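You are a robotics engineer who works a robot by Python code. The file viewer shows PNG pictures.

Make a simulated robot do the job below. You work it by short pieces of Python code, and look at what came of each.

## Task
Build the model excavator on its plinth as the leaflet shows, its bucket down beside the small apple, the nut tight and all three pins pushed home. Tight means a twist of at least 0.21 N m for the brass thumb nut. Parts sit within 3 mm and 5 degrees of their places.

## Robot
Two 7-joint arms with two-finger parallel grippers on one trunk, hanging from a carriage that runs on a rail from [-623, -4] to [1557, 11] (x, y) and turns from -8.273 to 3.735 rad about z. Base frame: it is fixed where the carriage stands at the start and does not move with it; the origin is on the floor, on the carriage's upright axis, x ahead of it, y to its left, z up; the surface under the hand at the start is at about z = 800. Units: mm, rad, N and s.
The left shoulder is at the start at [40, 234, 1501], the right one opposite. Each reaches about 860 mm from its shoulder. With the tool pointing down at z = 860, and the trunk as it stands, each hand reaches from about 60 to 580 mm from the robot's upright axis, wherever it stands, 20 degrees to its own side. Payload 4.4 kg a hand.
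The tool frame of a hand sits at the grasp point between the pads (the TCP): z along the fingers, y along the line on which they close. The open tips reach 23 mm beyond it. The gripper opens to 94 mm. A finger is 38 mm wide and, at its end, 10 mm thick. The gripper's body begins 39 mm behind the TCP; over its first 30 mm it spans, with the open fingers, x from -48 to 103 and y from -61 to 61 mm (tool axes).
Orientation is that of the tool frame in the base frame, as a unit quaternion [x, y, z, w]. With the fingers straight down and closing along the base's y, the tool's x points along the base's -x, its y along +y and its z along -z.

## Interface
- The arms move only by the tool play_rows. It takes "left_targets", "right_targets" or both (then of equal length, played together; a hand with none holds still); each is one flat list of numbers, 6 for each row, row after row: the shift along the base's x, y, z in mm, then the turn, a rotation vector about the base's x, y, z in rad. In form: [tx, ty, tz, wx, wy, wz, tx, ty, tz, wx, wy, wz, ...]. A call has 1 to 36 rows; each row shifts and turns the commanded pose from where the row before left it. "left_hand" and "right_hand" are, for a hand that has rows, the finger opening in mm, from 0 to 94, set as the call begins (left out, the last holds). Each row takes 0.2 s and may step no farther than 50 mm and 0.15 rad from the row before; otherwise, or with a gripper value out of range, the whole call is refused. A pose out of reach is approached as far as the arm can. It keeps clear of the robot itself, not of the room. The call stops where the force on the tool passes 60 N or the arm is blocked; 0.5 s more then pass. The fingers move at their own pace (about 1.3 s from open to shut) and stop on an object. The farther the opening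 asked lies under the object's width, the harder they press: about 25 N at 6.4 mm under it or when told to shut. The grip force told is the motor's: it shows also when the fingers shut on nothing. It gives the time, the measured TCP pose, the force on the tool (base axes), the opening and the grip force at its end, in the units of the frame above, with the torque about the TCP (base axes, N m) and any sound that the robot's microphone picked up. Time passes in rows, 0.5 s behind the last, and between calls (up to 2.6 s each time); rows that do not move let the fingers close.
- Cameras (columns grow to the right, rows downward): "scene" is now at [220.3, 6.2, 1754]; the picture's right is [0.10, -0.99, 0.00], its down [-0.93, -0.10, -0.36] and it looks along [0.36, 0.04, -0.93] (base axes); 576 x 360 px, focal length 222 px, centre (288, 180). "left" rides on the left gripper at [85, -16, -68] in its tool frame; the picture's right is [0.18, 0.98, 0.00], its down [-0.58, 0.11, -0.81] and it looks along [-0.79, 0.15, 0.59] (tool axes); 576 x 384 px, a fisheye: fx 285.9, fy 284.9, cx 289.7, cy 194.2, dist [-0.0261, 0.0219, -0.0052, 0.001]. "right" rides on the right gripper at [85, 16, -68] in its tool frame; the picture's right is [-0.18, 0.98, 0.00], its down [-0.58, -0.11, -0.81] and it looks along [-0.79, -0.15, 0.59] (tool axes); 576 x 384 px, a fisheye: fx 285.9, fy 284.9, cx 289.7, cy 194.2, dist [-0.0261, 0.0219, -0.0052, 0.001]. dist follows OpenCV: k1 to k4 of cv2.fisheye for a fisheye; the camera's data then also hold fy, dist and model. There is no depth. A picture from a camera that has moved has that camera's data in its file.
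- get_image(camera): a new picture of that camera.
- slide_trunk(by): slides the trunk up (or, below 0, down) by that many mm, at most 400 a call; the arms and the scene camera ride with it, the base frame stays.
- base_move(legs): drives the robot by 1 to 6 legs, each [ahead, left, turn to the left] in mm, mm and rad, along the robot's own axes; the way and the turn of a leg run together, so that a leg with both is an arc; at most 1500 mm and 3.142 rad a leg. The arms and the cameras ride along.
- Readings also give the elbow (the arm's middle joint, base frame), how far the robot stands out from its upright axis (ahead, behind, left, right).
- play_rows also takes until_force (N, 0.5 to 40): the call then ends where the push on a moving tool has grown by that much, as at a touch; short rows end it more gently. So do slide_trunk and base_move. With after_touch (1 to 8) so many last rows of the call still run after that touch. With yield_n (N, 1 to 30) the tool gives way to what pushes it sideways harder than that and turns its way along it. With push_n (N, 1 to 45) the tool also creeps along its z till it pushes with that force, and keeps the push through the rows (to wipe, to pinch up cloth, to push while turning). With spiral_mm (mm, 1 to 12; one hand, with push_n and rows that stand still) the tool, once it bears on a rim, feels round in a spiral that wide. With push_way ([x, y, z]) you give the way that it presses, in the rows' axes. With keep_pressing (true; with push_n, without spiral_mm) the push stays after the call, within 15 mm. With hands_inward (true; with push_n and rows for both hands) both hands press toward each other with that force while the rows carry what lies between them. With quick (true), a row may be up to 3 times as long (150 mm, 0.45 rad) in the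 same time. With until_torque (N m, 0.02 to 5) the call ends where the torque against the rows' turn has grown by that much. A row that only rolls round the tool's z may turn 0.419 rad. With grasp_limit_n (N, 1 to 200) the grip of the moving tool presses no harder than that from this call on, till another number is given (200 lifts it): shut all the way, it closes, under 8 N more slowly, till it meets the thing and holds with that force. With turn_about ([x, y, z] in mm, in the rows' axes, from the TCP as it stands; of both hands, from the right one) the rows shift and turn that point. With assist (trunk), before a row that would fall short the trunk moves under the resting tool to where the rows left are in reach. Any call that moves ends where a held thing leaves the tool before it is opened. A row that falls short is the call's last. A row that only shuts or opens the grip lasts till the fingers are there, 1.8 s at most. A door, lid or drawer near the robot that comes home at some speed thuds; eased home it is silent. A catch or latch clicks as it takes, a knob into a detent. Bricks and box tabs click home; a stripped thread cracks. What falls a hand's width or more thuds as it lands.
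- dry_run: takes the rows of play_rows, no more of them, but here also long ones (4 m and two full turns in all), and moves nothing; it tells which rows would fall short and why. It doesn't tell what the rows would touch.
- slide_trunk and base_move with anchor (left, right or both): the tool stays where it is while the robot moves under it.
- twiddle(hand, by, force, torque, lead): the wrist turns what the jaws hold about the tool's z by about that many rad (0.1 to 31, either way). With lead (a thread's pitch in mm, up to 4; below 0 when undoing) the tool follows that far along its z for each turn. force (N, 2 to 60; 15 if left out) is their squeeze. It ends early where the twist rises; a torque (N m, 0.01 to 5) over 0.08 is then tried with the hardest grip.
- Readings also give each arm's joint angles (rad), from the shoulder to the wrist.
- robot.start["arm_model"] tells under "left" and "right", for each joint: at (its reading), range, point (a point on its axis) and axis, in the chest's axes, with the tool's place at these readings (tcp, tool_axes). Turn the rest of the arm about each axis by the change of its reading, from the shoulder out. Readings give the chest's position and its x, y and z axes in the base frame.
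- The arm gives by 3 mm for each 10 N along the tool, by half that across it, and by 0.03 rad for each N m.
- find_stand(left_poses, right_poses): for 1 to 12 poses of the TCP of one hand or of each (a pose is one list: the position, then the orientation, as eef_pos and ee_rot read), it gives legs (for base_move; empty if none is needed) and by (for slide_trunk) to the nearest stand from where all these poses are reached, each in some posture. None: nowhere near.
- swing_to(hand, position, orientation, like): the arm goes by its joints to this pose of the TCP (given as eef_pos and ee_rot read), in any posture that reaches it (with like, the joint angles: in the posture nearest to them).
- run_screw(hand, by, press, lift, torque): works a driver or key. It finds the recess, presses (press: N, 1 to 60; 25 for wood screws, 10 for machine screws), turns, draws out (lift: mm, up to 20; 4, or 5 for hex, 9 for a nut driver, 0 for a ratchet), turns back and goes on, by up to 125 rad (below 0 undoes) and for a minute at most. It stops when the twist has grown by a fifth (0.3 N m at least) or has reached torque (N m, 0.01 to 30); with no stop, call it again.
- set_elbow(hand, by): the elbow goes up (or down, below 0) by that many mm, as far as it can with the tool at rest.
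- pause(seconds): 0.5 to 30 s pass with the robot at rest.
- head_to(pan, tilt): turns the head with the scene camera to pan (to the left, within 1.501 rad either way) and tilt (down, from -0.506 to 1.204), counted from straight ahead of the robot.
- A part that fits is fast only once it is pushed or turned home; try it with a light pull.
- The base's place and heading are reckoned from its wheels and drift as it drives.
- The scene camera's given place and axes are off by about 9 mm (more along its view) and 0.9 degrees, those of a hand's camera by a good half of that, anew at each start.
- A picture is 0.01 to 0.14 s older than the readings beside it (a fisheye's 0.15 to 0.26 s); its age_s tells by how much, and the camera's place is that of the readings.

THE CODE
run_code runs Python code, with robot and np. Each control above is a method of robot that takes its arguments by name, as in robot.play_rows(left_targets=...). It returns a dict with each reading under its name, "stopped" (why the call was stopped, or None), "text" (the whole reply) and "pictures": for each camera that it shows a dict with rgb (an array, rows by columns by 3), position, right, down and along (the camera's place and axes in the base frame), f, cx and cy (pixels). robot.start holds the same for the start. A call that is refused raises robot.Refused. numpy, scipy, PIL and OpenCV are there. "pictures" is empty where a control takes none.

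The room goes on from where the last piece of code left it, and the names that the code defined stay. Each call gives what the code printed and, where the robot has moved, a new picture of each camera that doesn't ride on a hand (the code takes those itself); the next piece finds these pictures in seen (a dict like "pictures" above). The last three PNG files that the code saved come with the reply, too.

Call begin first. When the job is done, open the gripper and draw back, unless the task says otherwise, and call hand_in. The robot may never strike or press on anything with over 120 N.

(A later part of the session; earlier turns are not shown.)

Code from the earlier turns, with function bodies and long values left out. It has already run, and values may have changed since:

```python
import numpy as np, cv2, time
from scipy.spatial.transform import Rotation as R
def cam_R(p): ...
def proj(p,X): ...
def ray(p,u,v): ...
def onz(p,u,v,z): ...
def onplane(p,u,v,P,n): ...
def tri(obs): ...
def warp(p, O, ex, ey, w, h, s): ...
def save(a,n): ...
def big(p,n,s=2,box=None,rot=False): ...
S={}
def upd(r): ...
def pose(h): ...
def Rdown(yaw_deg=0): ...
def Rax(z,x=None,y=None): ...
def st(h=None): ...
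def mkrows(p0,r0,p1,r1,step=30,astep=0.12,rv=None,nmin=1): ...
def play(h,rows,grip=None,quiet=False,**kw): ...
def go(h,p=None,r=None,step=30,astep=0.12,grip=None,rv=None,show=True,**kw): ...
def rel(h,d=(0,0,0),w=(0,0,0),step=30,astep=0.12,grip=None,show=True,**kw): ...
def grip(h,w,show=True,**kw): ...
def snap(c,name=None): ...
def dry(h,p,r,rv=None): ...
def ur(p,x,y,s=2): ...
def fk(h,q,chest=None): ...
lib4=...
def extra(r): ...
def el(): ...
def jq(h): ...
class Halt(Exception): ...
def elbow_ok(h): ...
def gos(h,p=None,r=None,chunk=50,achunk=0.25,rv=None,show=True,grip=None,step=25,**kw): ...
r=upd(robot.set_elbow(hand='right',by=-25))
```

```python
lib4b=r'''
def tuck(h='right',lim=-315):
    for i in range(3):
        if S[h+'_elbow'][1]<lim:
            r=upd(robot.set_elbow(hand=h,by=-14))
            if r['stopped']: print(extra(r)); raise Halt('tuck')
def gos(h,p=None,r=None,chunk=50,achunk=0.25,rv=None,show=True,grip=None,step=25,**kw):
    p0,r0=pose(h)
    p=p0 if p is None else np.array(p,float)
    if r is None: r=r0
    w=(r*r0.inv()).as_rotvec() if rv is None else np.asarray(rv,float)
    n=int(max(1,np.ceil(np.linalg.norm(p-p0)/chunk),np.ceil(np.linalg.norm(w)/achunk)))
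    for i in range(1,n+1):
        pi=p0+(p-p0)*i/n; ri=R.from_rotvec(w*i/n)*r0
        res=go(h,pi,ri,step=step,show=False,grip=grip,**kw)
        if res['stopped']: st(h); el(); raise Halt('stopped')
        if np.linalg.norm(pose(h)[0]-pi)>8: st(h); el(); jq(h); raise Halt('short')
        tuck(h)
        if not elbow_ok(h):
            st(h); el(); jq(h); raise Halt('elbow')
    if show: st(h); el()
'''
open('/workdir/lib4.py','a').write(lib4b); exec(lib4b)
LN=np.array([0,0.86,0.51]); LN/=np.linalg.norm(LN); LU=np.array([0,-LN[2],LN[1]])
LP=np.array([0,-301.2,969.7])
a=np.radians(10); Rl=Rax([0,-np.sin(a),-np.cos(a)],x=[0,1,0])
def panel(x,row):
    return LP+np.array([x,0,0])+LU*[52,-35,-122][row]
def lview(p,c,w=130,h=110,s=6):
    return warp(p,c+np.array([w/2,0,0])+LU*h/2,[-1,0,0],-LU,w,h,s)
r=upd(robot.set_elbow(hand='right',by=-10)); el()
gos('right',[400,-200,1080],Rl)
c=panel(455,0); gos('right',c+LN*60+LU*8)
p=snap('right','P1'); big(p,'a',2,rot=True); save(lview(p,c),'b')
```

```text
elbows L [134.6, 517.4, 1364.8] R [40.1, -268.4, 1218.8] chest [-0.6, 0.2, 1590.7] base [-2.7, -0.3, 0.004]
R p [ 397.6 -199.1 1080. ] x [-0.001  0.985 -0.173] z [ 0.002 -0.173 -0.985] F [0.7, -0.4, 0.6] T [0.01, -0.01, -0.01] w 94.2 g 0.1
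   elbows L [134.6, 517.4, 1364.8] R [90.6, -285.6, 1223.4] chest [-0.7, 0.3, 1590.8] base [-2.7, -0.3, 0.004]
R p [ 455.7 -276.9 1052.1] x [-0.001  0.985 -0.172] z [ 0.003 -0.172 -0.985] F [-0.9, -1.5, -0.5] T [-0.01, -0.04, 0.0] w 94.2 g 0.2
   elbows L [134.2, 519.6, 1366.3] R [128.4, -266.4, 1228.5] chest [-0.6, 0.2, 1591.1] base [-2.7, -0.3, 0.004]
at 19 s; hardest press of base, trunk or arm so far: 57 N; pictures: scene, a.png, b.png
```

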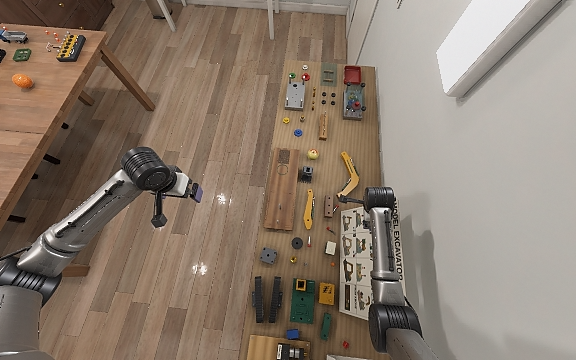

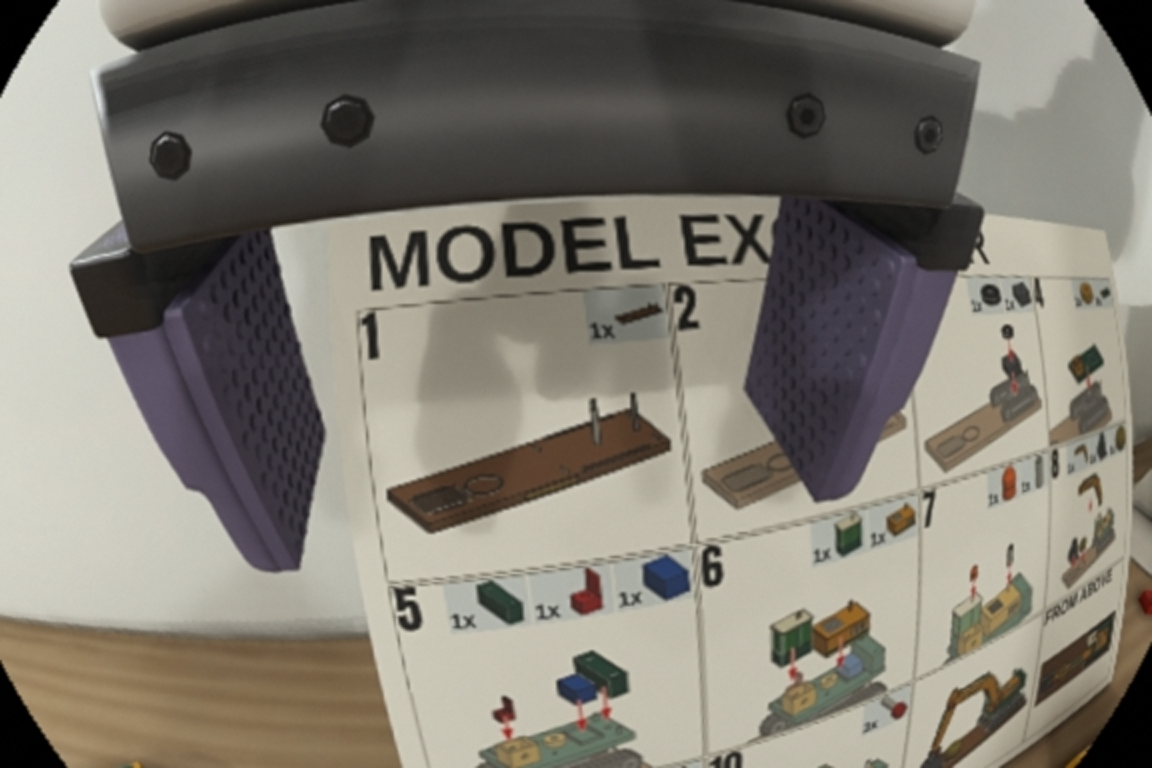

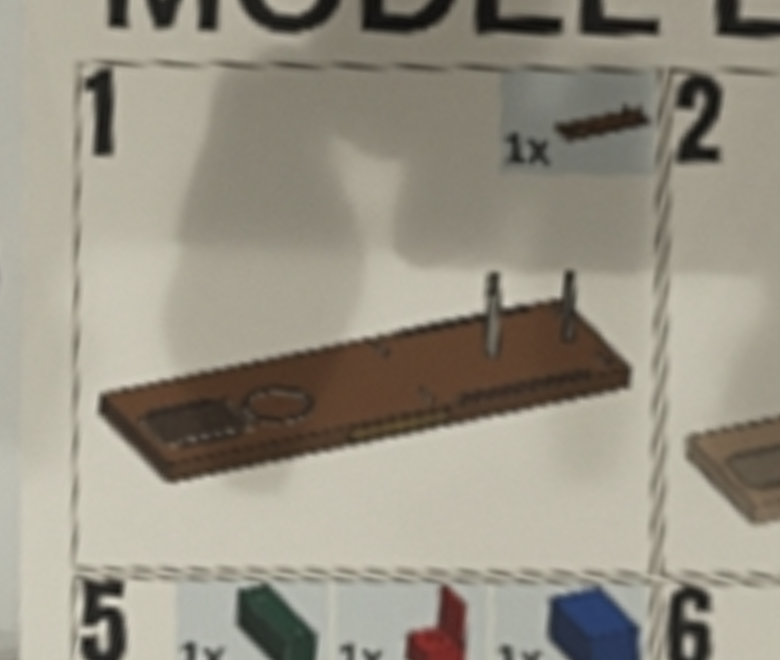

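```python
def merge(ims,crop=None):
    ref=cv2.cvtColor(ims[0],cv2.COLOR_RGB2GRAY).astype(np.float32)
    def hp(g): return cv2.GaussianBlur(g,(0,0),2.5)-cv2.GaussianBlur(g,(0,0),20)
    acc=[ims[0].astype(np.float32)]
    m=np.zeros(ref.shape,np.uint8); h,w=ref.shape; m[h//12:-h//12,w//12:-w//12]=1
    for im in ims[1:]:
        g=cv2.cvtColor(im,cv2.COLOR_RGB2GRAY).astype(np.float32)
        W=np.eye(3,dtype=np.float32)
        try:
            cc,W=cv2.findTransformECC(hp(ref),hp(g),W,cv2.MOTION_HOMOGRAPHY,(3,60,1e-6),m,5)
            acc.append(cv2.warpPerspective(im,W,(w,h),flags=cv2.INTER_CUBIC+cv2.WARP_INVERSE_MAP,borderMode=cv2.BORDER_REPLICATE).astype(np.float32))
        except Exception as e: print('ecc fail')
    a=np.mean(acc,0)
    a=a+1.2*(a-cv2.GaussianBlur(a,(0,0),4))
    a=255*(np.clip(a/np.percentile(a,97),0,1))**0.75
    return a.astype(np.uint8)
LEAF={}
def shoot(name,x,row,d=48,up=-5,n=6):
    c=panel(x,row); T=c+LN*d+LU*up
    gos('right',T,Rl,show=False)
    ps=[]
    offs=[(0,0),(2,1),(4,-1),(1,3),(-2,2),(-3,-1),(-1,-3),(3,3)][:n]
    for ox,ou in offs:
        go('right',T+np.array([ox,0,0])+LU*ou,Rl,show=False)
        ps.append(snap('right'))
    LEAF[name]=(ps,c)
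    im=merge([lview(p,c+LU*0,112,96,9) for p in ps]); save(im,name)
    st('right'); el()
shoot('p2',360,0)
shoot('p6',360,1)
shoot('p5',460,1)
```

```text
ecc fail
ecc fail
R p [ 356.4 -284.2 1033.3] x [-0.004  0.985 -0.173] z [ 0.005 -0.173 -0.985] F [0.2, -0.5, -0.3] T [0.01, 0.02, -0.01] w 94.2 g 0.1
   elbows L [134.2, 519.6, 1366.3] R [31.2, -267.5, 1217.1] chest [-0.5, 0.3, 1591.1] base [-2.7, -0.3, 0.004]
R p [ 356.7 -236.3  958.2] x [ 0.004  0.984 -0.176] z [ 0.001 -0.176 -0.984] F [0.1, 1.0, -0.3] T [0.01, -0.02, -0.02] w 94.2 g 0.0
   elbows L [136.8, 519.4, 1366.0] R [47.7, -241.4, 1217.1] chest [-0.6, 0.3, 1590.7] base [-2.7, -0.3, 0.004]
R p [ 457.1 -237.8  958.8] x [ 0.005  0.985 -0.175] z [ 0.005 -0.175 -0.985] F [0.0, 0.3, 0.1] T [-0.01, -0.05, -0.01] w 94.2 g 0.0
   elbows L [136.8, 519.4, 1366.0] R [153.9, -237.5, 1232.2] chest [-0.6, 0.2, 1590.5] base [-2.7, -0.3, 0.004]
at 35 s; hardest press of base, trunk or arm so far: 57 N; pictures: scene, p2.png, p6.png, p5.png
```

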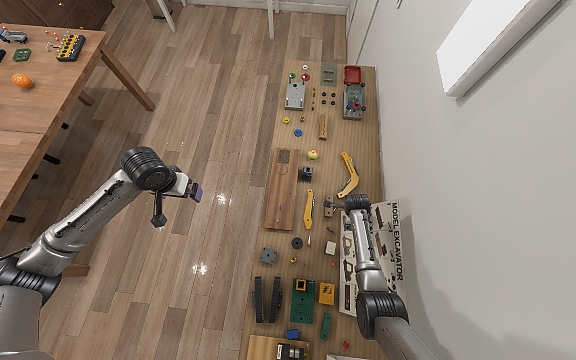

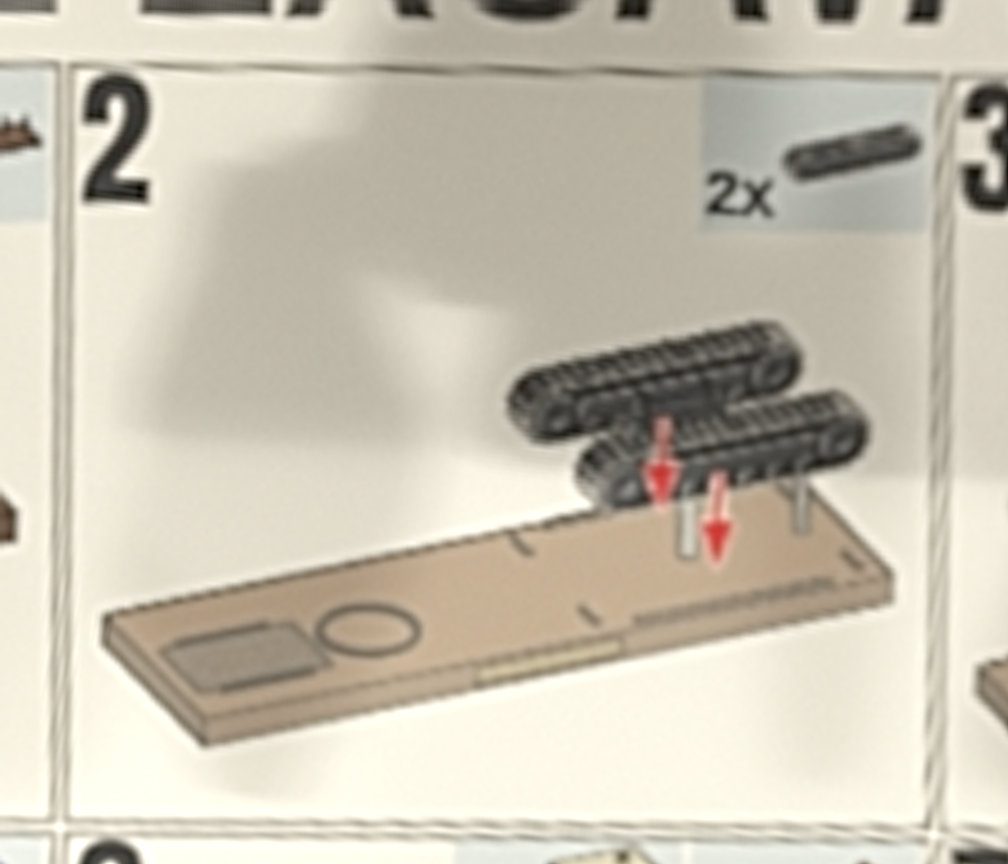

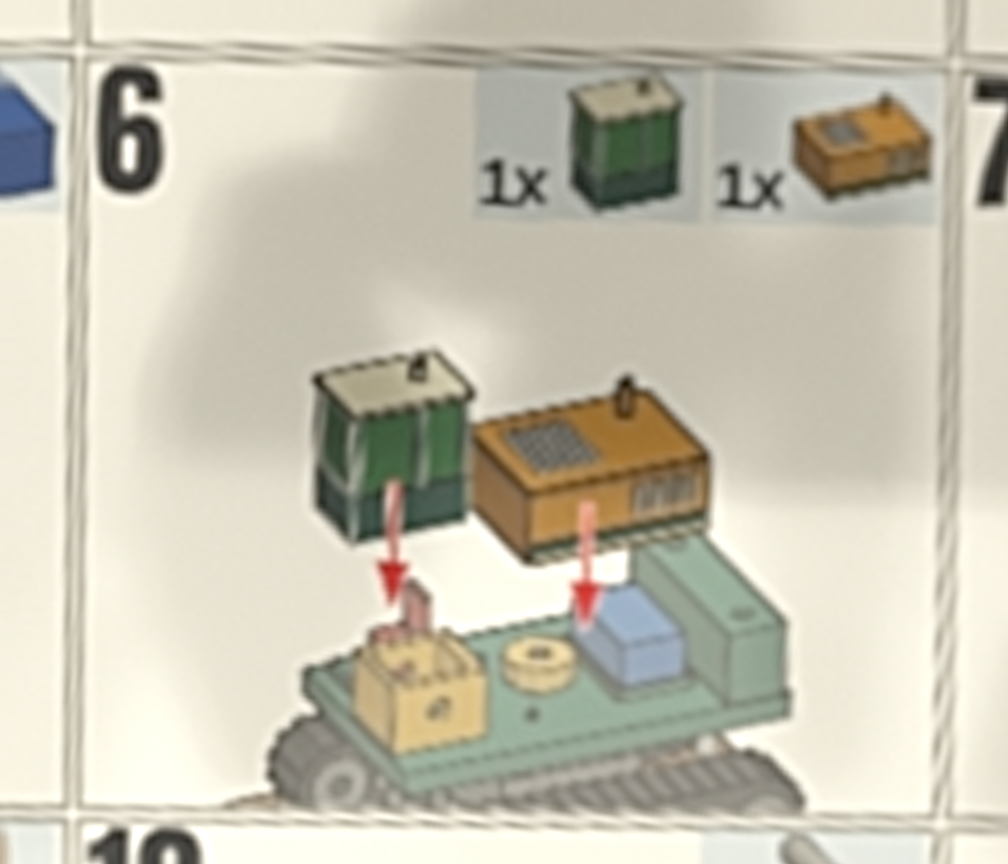

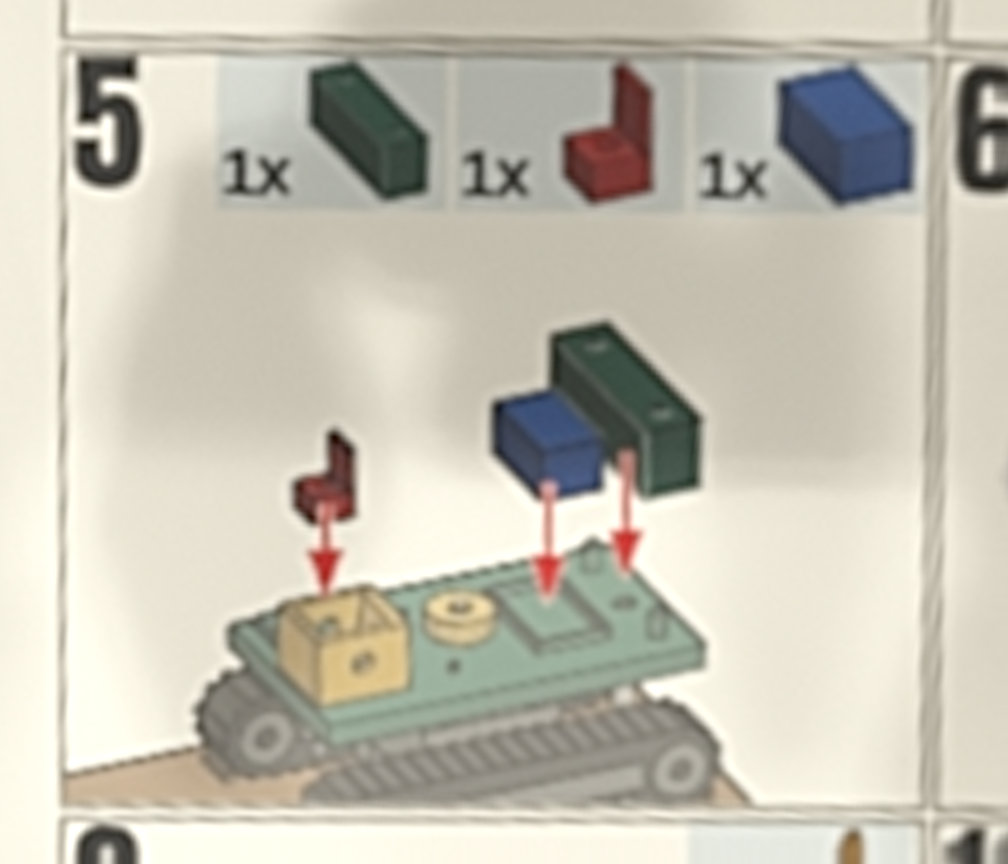

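```python
shoot('p9',460,2,d=48,up=25)
shoot('p10',360,2,d=48,up=25)
gos('right',[360,-225,985],Rl)
r=upd(robot.base_move(legs=[[-100,0,0]])); print(extra(r)); st(); el()
shoot('p7',258,1)
```

```text
ecc fail
ecc fail
R p [ 457.3 -210.8  908.4] x [ 0.     0.984 -0.176] z [ 0.001 -0.176 -0.984] F [-0.6, 0.1, 0.0] T [0.02, 0.01, -0.01] w 94.2 g 0.0
   elbows L [136.8, 519.4, 1366.0] R [184.1, -215.0, 1244.0] chest [-0.6, 0.3, 1590.5] base [-2.7, -0.3, 0.004]
R p [ 357.7 -210.9  909.2] x [ 0.001  0.985 -0.172] z [-0.    -0.172 -0.985] F [0.1, -0.5, -0.2] T [-0.02, 0.0, -0.01] w 94.2 g 0.1
   elbows L [136.8, 519.4, 1366.0] R [69.4, -224.6, 1218.4] chest [-0.5, 0.3, 1590.6] base [-2.7, -0.3, 0.004]
R p [ 358.9 -225.7  986.4] x [-0.007  0.984 -0.179] z [ 0.002 -0.179 -0.984] F [0.6, -0.7, -0.8] T [0.01, -0.01, -0.01] w 94.2 g 0.0
   elbows L [133.9, 518.9, 1366.1] R [42.1, -235.9, 1215.8] chest [-0.6, 0.4, 1590.9] base [-2.7, -0.3, 0.004]

L p [ 298.1  328.7 1240.1] x [-1.    -0.    -0.002] z [ 0.002 -0.002 -1.   ] F [0.5, 0.2, 0.0] T [0.0, -0.03, -0.02] w 93.9 g 0.0
R p [ 258.9 -226.1  984.3] x [-0.006  0.984 -0.18 ] z [ 0.001 -0.18  -0.984] F [-1.0, -0.8, 0.0] T [0.02, -0.01, 0.03] w 94.2 g 0.0
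   elbows L [34.6, 520.7, 1365.4] R [-57.6, -237.9, 1214.6] chest [-99.5, -1.3, 1592.1] base [-95.8, 1.9, 0.0]
R p [ 255.8 -238.3  959.3] x [ 0.     0.983 -0.182] z [ 0.001 -0.182 -0.983] F [-0.6, 0.5, -1.0] T [-0.01, 0.02, 0.02] w 94.2 g 0.1
   elbows L [34.0, 518.2, 1366.1] R [-56.3, -242.2, 1216.4] chest [-99.9, -1.3, 1592.2] base [-96.3, 1.9, 0.0]
at 53 s; hardest press of base, trunk or arm so far: 57 N; pictures: scene, p9.png, p10.png, p7.png
```

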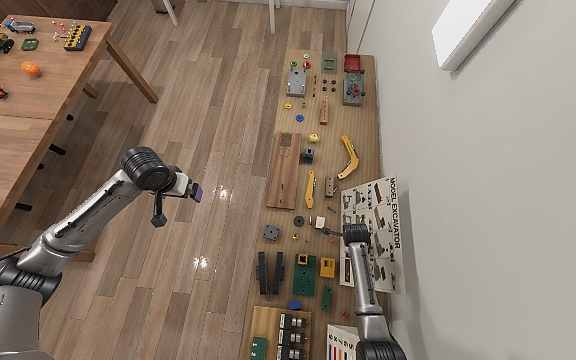

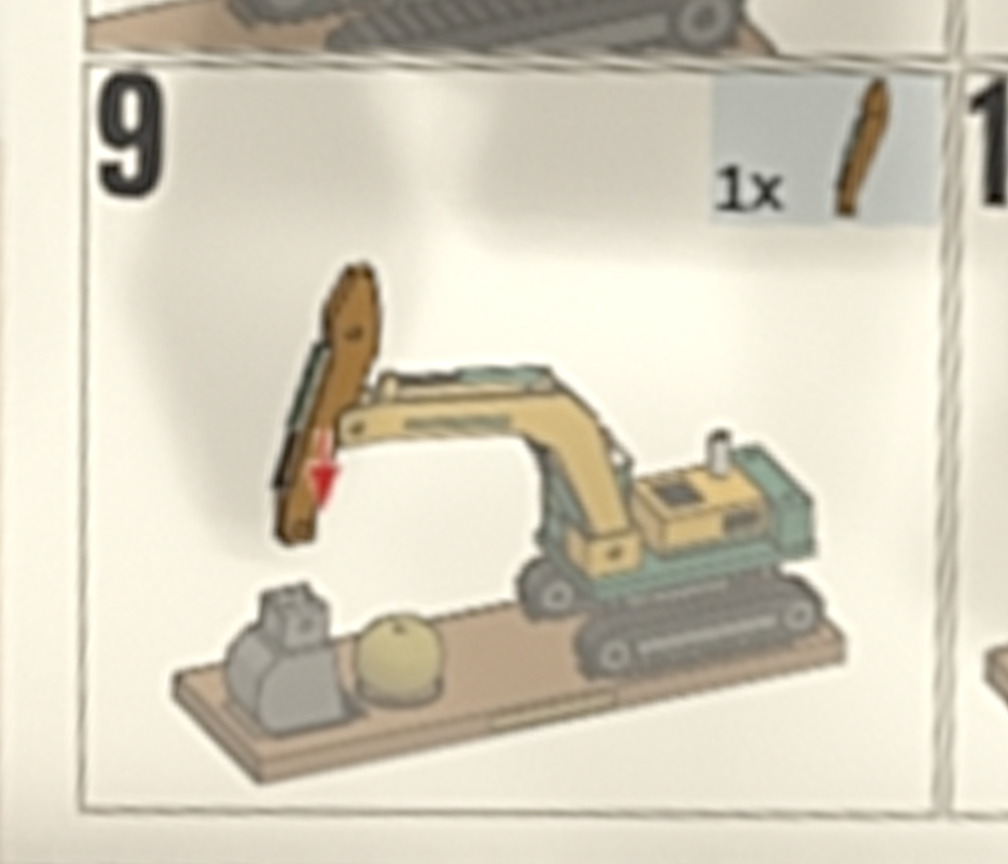

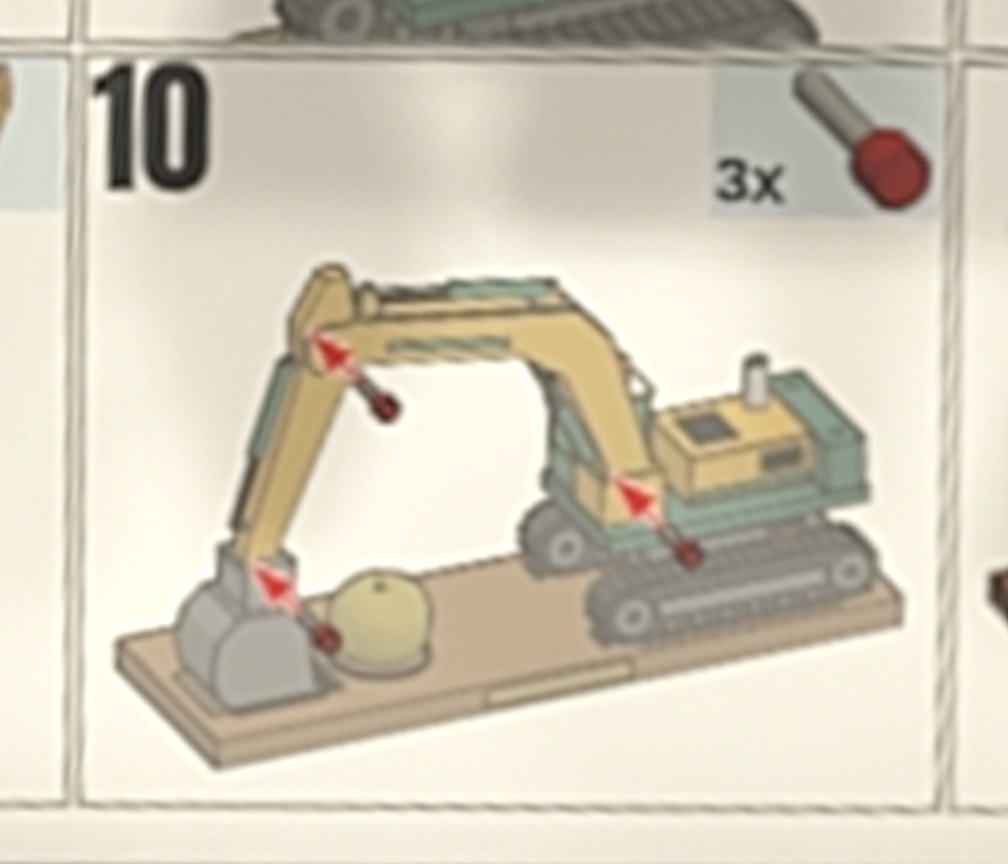

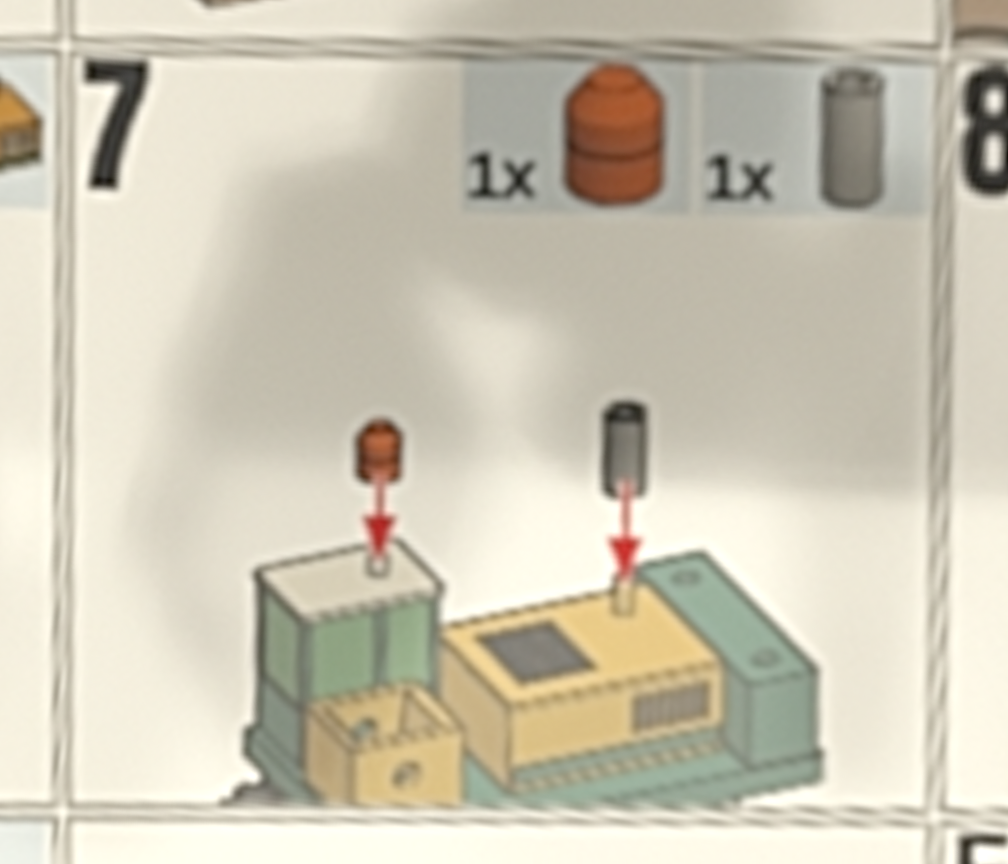

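```python
shoot('p11',258,2,d=56,up=34)
gos('right',panel(258,1)+LN*55,Rl,show=False)
shoot('p3',258,0)
gos('right',panel(258,0)+LN*60,Rl,show=False)
r=upd(robot.base_move(legs=[[-100,0,0]])); print(extra(r)); el()
shoot('p4',157,0)
```

```text
R p [ 255.2 -206.7  922.7] x [-0.     0.985 -0.173] z [-0.001 -0.173 -0.985] F [0.5, 0.1, 0.6] T [0.0, 0.01, 0.01] w 94.2 g 0.0
   elbows L [34.0, 518.2, 1366.1] R [-39.2, -221.1, 1218.2] chest [-99.9, -1.2, 1592.2] base [-96.3, 1.9, 0.0]
ecc fail
ecc fail
R p [ 253.8 -283.2 1033. ] x [ 0.     0.984 -0.179] z [ 0.001 -0.179 -0.984] F [0.3, 0.3, 0.3] T [-0.02, 0.0, -0.01] w 94.2 g 0.0
   elbows L [34.0, 518.2, 1366.1] R [-71.7, -271.9, 1219.2] chest [-99.8, -1.3, 1592.4] base [-96.3, 1.9, 0.0]

   elbows L [-66.7, 521.5, 1366.9] R [-168.3, -266.9, 1216.5] chest [-199.6, -1.6, 1591.9] base [-198.2, -2.4, -0.002]
R p [ 153.1 -282.6 1033.3] x [ 0.001  0.985 -0.173] z [-0.004 -0.173 -0.985] F [-0.2, 0.6, -0.2] T [0.01, -0.02, 0.0] w 94.2 g 0.0
   elbows L [-65.7, 518.0, 1364.5] R [-172.0, -267.9, 1217.2] chest [-200.0, -1.5, 1591.9] base [-198.7, -2.4, -0.002]
at 71 s; hardest press of base, trunk or arm so far: 57 N; pictures: scene, p11.png, p3.png, p4.png
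```

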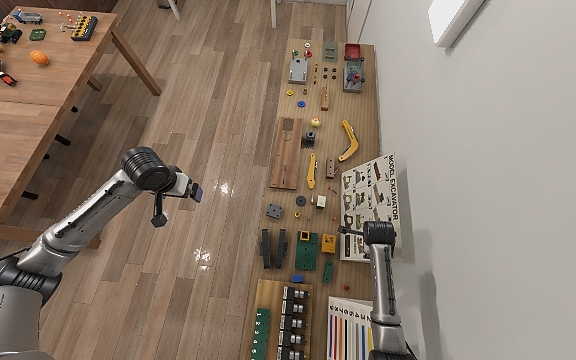

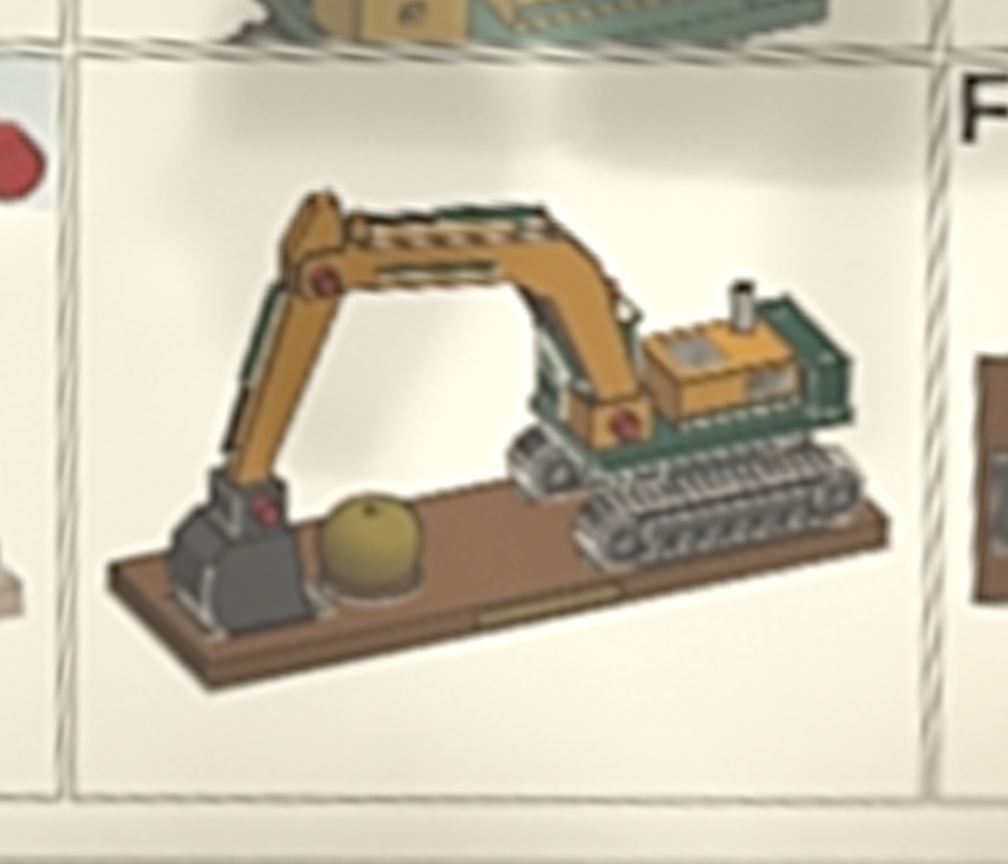

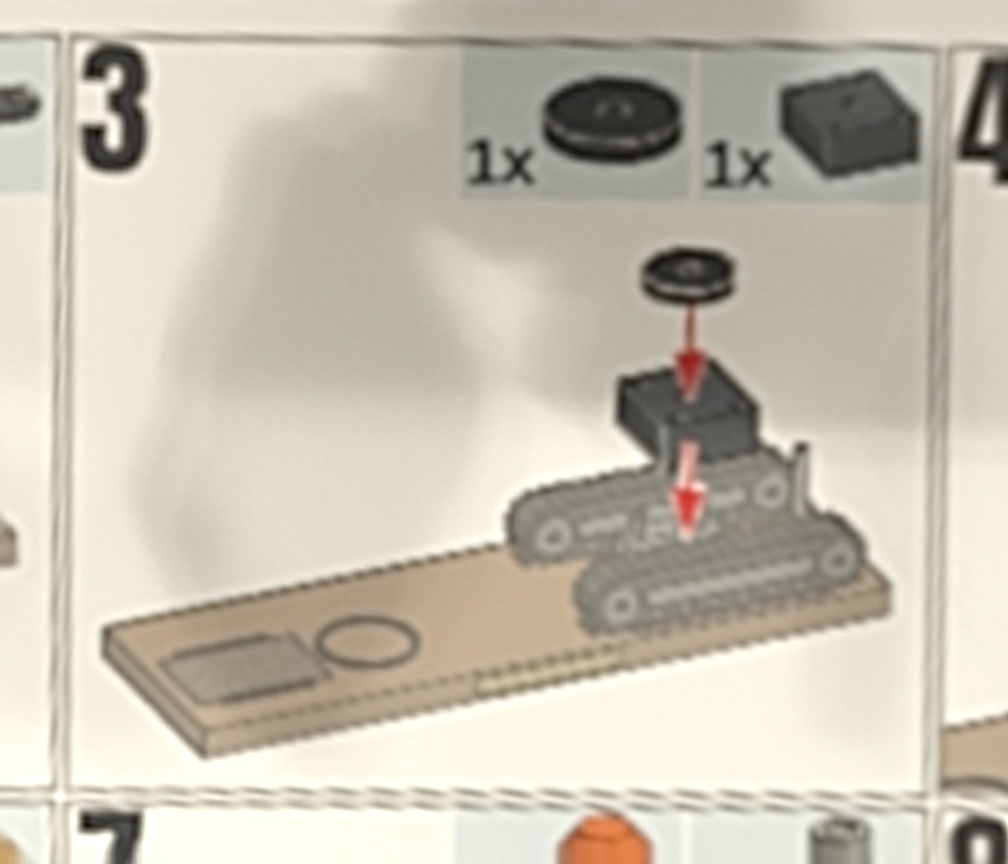

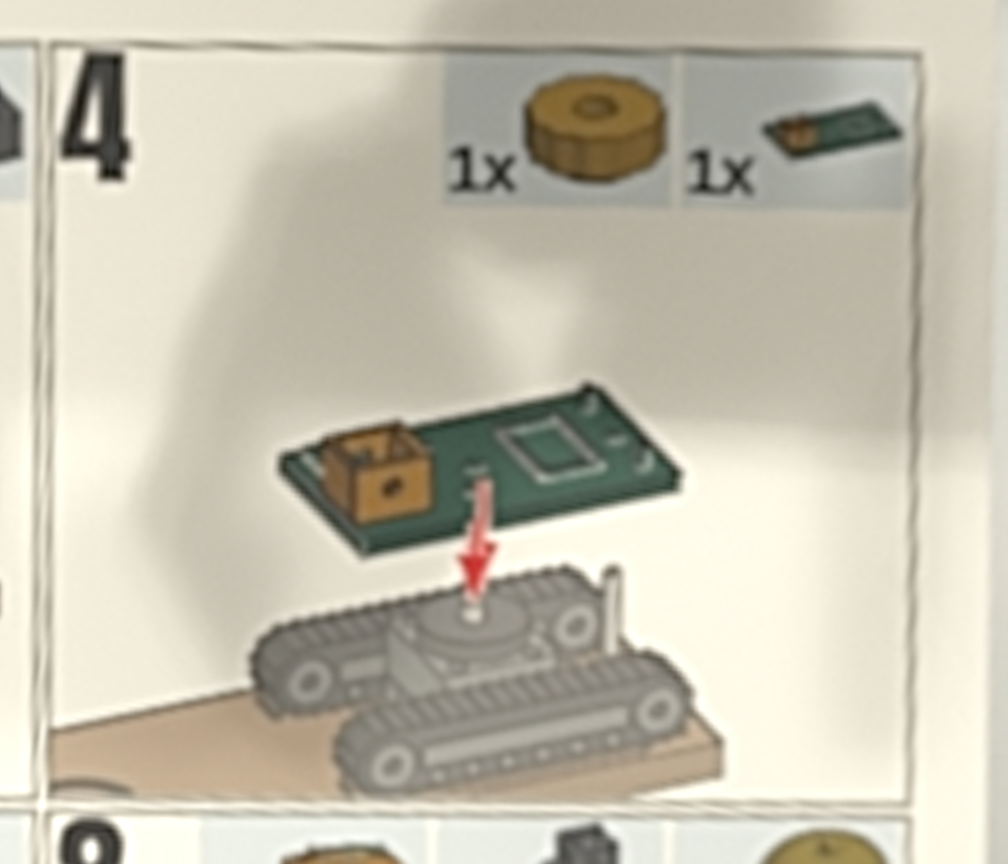

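```python
shoot('p8',157,1)
shoot('p12',157,2,d=52,up=30)
gos('right',[200,-170,1000],Rl)
```

```text
R p [ 154.1 -238.1  958.7] x [ 0.004  0.985 -0.175] z [-0.    -0.175 -0.985] F [0.2, 0.0, -0.1] T [0.0, -0.01, 0.04] w 94.2 g 0.0
   elbows L [-64.2, 515.0, 1367.0] R [-156.4, -238.7, 1217.3] chest [-200.0, -1.5, 1591.7] base [-198.7, -2.4, -0.002]
R p [ 151.5 -209.1  917.1] x [ 0.002  0.985 -0.17 ] z [ 0.001 -0.17  -0.985] F [0.2, 0.1, 0.9] T [0.0, 0.02, 0.02] w 94.2 g 0.0
   elbows L [-64.2, 515.0, 1367.0] R [-141.8, -219.6, 1214.5] chest [-200.0, -1.5, 1591.7] base [-198.7, -2.4, -0.002]
R p [ 199.6 -170.5 1002.3] x [-0.007  0.985 -0.172] z [ 0.001 -0.172 -0.985] F [0.0, -0.3, -0.5] T [0.01, 0.0, -0.01] w 94.2 g 0.0
   elbows L [-64.2, 515.0, 1367.0] R [-116.3, -198.4, 1218.5] chest [-199.9, -1.5, 1591.8] base [-198.7, -2.4, -0.002]
at 84 s; hardest press of base, trunk or arm so far: 57 N; pictures: scene, p8.png, p12.png
```

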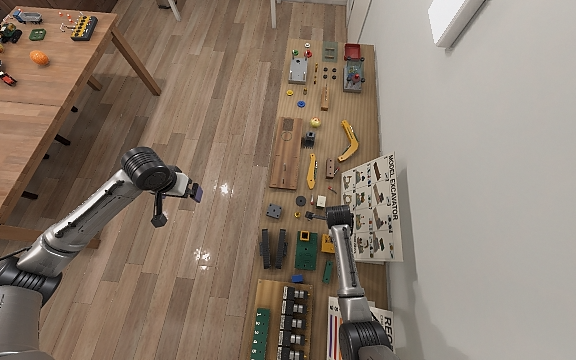

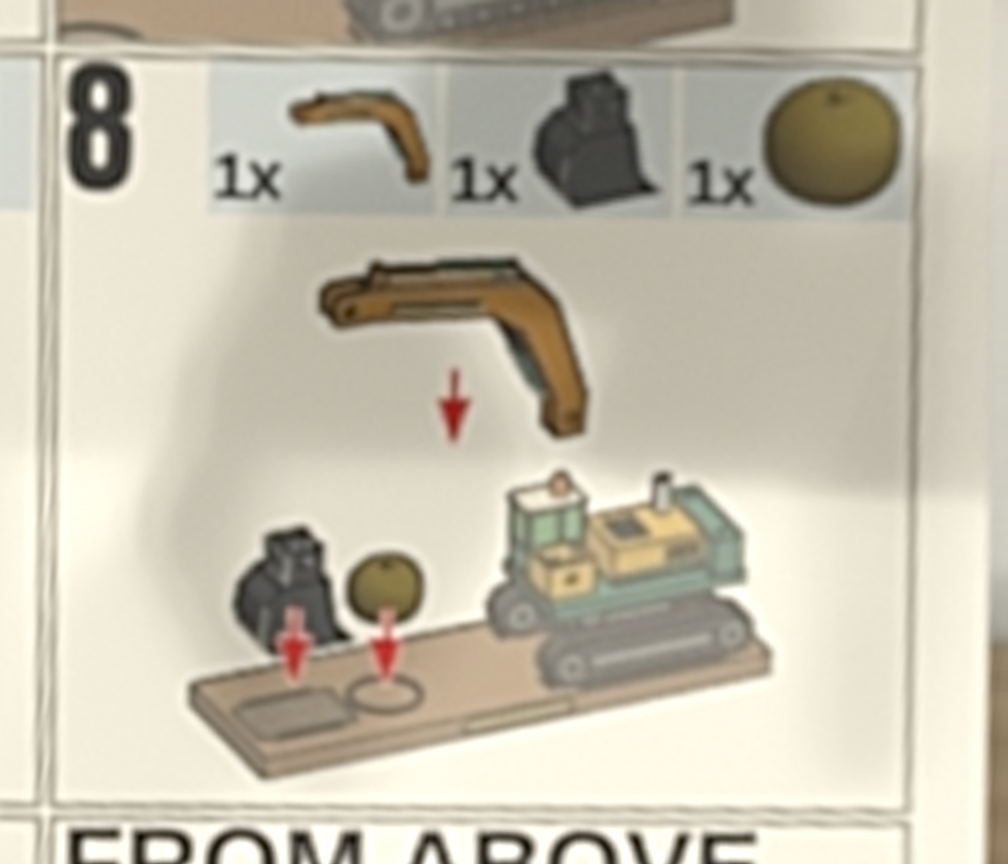

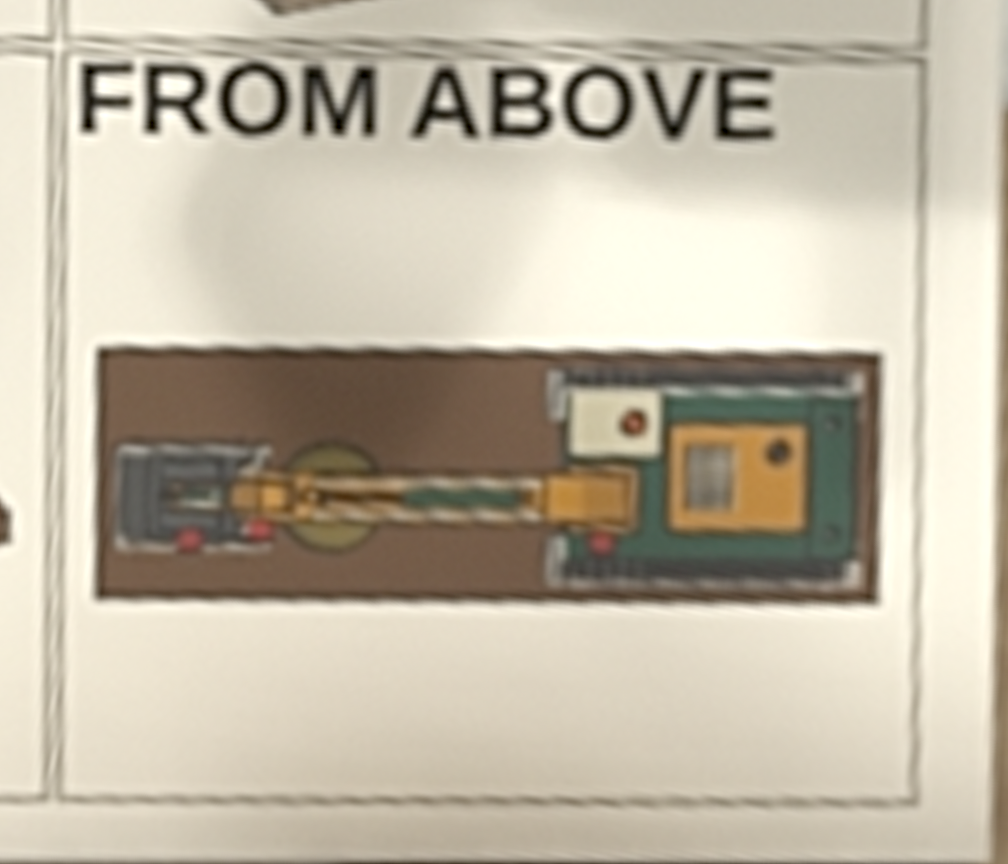

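```python
import pickle
CAL={'left':[],'right':[]}
def look(h,C,yaw,hgt,tilt=0,ahead=45,tag=None):
    # tool over C so that C lies 'ahead' mm before the TCP's line; tilt>0 makes the camera look more steeply down
    Rt=Rdown(yaw); Rt=R.from_rotvec(Rt.as_matrix()[:,1]*np.radians(tilt))*Rt
    M=Rt.as_matrix()
    T=np.array(C,float)-M[:,2]*hgt+M[:,0]*ahead
    return T,Rt
C=np.array([250,-50,810])
for yaw,hg,tl in [(-90,140,0),(-45,130,0),(0,140,0)]:
    T,Rt=look('right',C,yaw,hg,tl)
    gos('right',T,Rt)
    p=snap('right'); CAL['right'].append(p); big(p,'y%d'%yaw,2,rot=True)
jq('right')
```

```text
R p [249.1  -4.7 948.4] x [ 0.003  1.    -0.007] z [ 0.001 -0.007 -1.   ] F [-0.4, -0.8, -0.9] T [0.04, -0.01, 0.04] w 94.2 g 0.2
   elbows L [-66.3, 516.3, 1367.4] R [5.6, -160.2, 1262.9] chest [-200.1, -1.7, 1592.1] base [-198.7, -2.4, -0.002]
R p [215.2 -20.  937.9] x [-0.702  0.712  0.003] z [-0.001  0.003 -1.   ] F [-0.5, -0.4, 0.0] T [-0.01, 0.01, -0.01] w 94.2 g 0.0
   elbows L [-64.8, 518.7, 1365.9] R [-12.9, -202.5, 1248.4] chest [-200.1, -1.6, 1591.7] base [-198.7, -2.4, -0.002]
R p [205.3 -50.6 947.9] x [-1.     0.    -0.006] z [ 0.006  0.002 -1.   ] F [0.1, -0.1, -1.3] T [0.01, -0.03, 0.0] w 94.2 g 0.0
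   elbows L [-66.5, 522.2, 1363.9] R [-7.0, -260.4, 1249.1] chest [-199.9, -1.6, 1591.6] base [-198.7, -2.4, -0.002]
   q right [0.382, 0.133, -1.021, 1.087, 0.417, -1.211, 0.82]
at 95 s; hardest press of base, trunk or arm so far: 57 N; pictures: scene, y-90.png, y-45.png, y0.png
```

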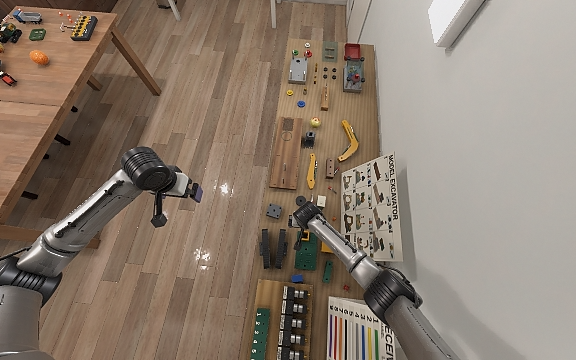

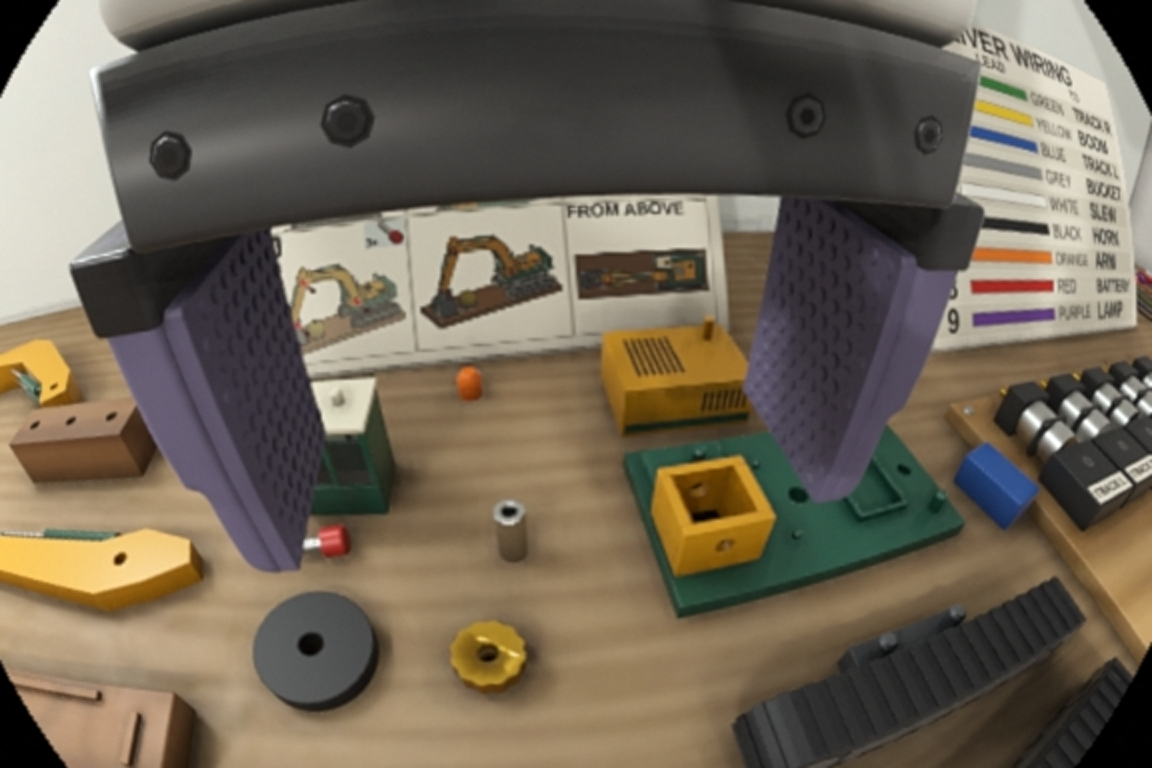

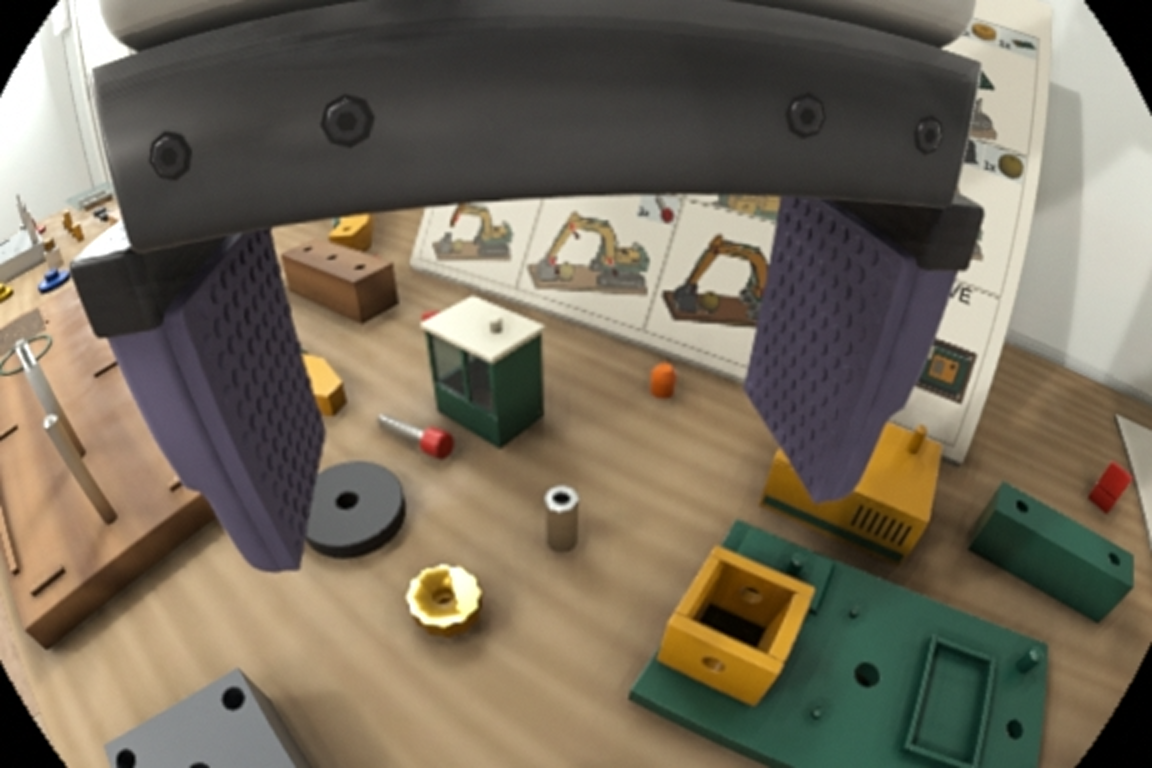

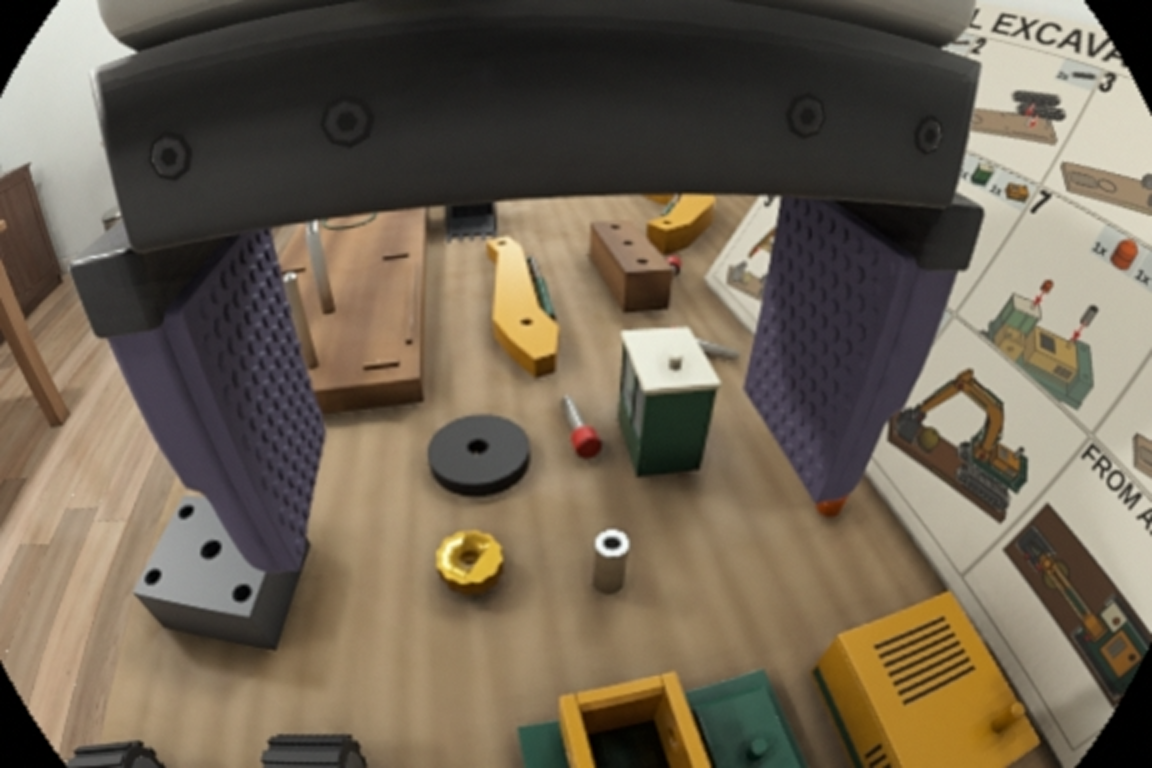

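```python
views=[(0,120,25),(45,130,0),(90,140,0),(90,110,30),(135,130,0),(180,140,0),(180,120,25),(90,190,0),(30,170,15),(-30,110,20),(-90,110,25)]
ims=[]
for yaw,hg,tl in views:
    T,Rt=look('right',C,yaw,hg,tl)
    gos('right',T,Rt,show=False)
    p=snap('right'); CAL['right'].append(p); ims.append(big(p,None,1,rot=True))
st('right'); el(); jq('right')
ims.append(np.zeros_like(ims[0]))
save(np.vstack([np.hstack(ims[i:i+3]) for i in range(0,12,3)]),'a')
```

```text
> None | right hand out of reach, approached as far as the arm can: row 2 (row 2: the arm is stretched; short by 15.0 mm and 0.105 rad)
R p [247.4 -48.2 940.7] x [-0.948  0.002  0.318] z [-0.318  0.    -0.948] F [-1.0, 0.0, 0.6] T [-0.03, 0.02, 0.01] w 94.2 g 0.0
   elbows L [-66.5, 522.2, 1363.9] R [84.3, -131.2, 1330.9] chest [-200.0, -1.4, 1591.5] base [-198.7, -2.4, -0.002]
   q right [0.702, -0.216, -0.887, 0.143, 0.707, -1.147, 0.361]
Traceback (most recent call last):
  File "code16", line 6, in <module>
    gos('right',T,Rt,show=False)
    ~~~^^^^^^^^^^^^^^^^^^^^^^^^^
Halt: short
at 97 s; hardest press of base, trunk or arm so far: 57 N; pictures: scene
```

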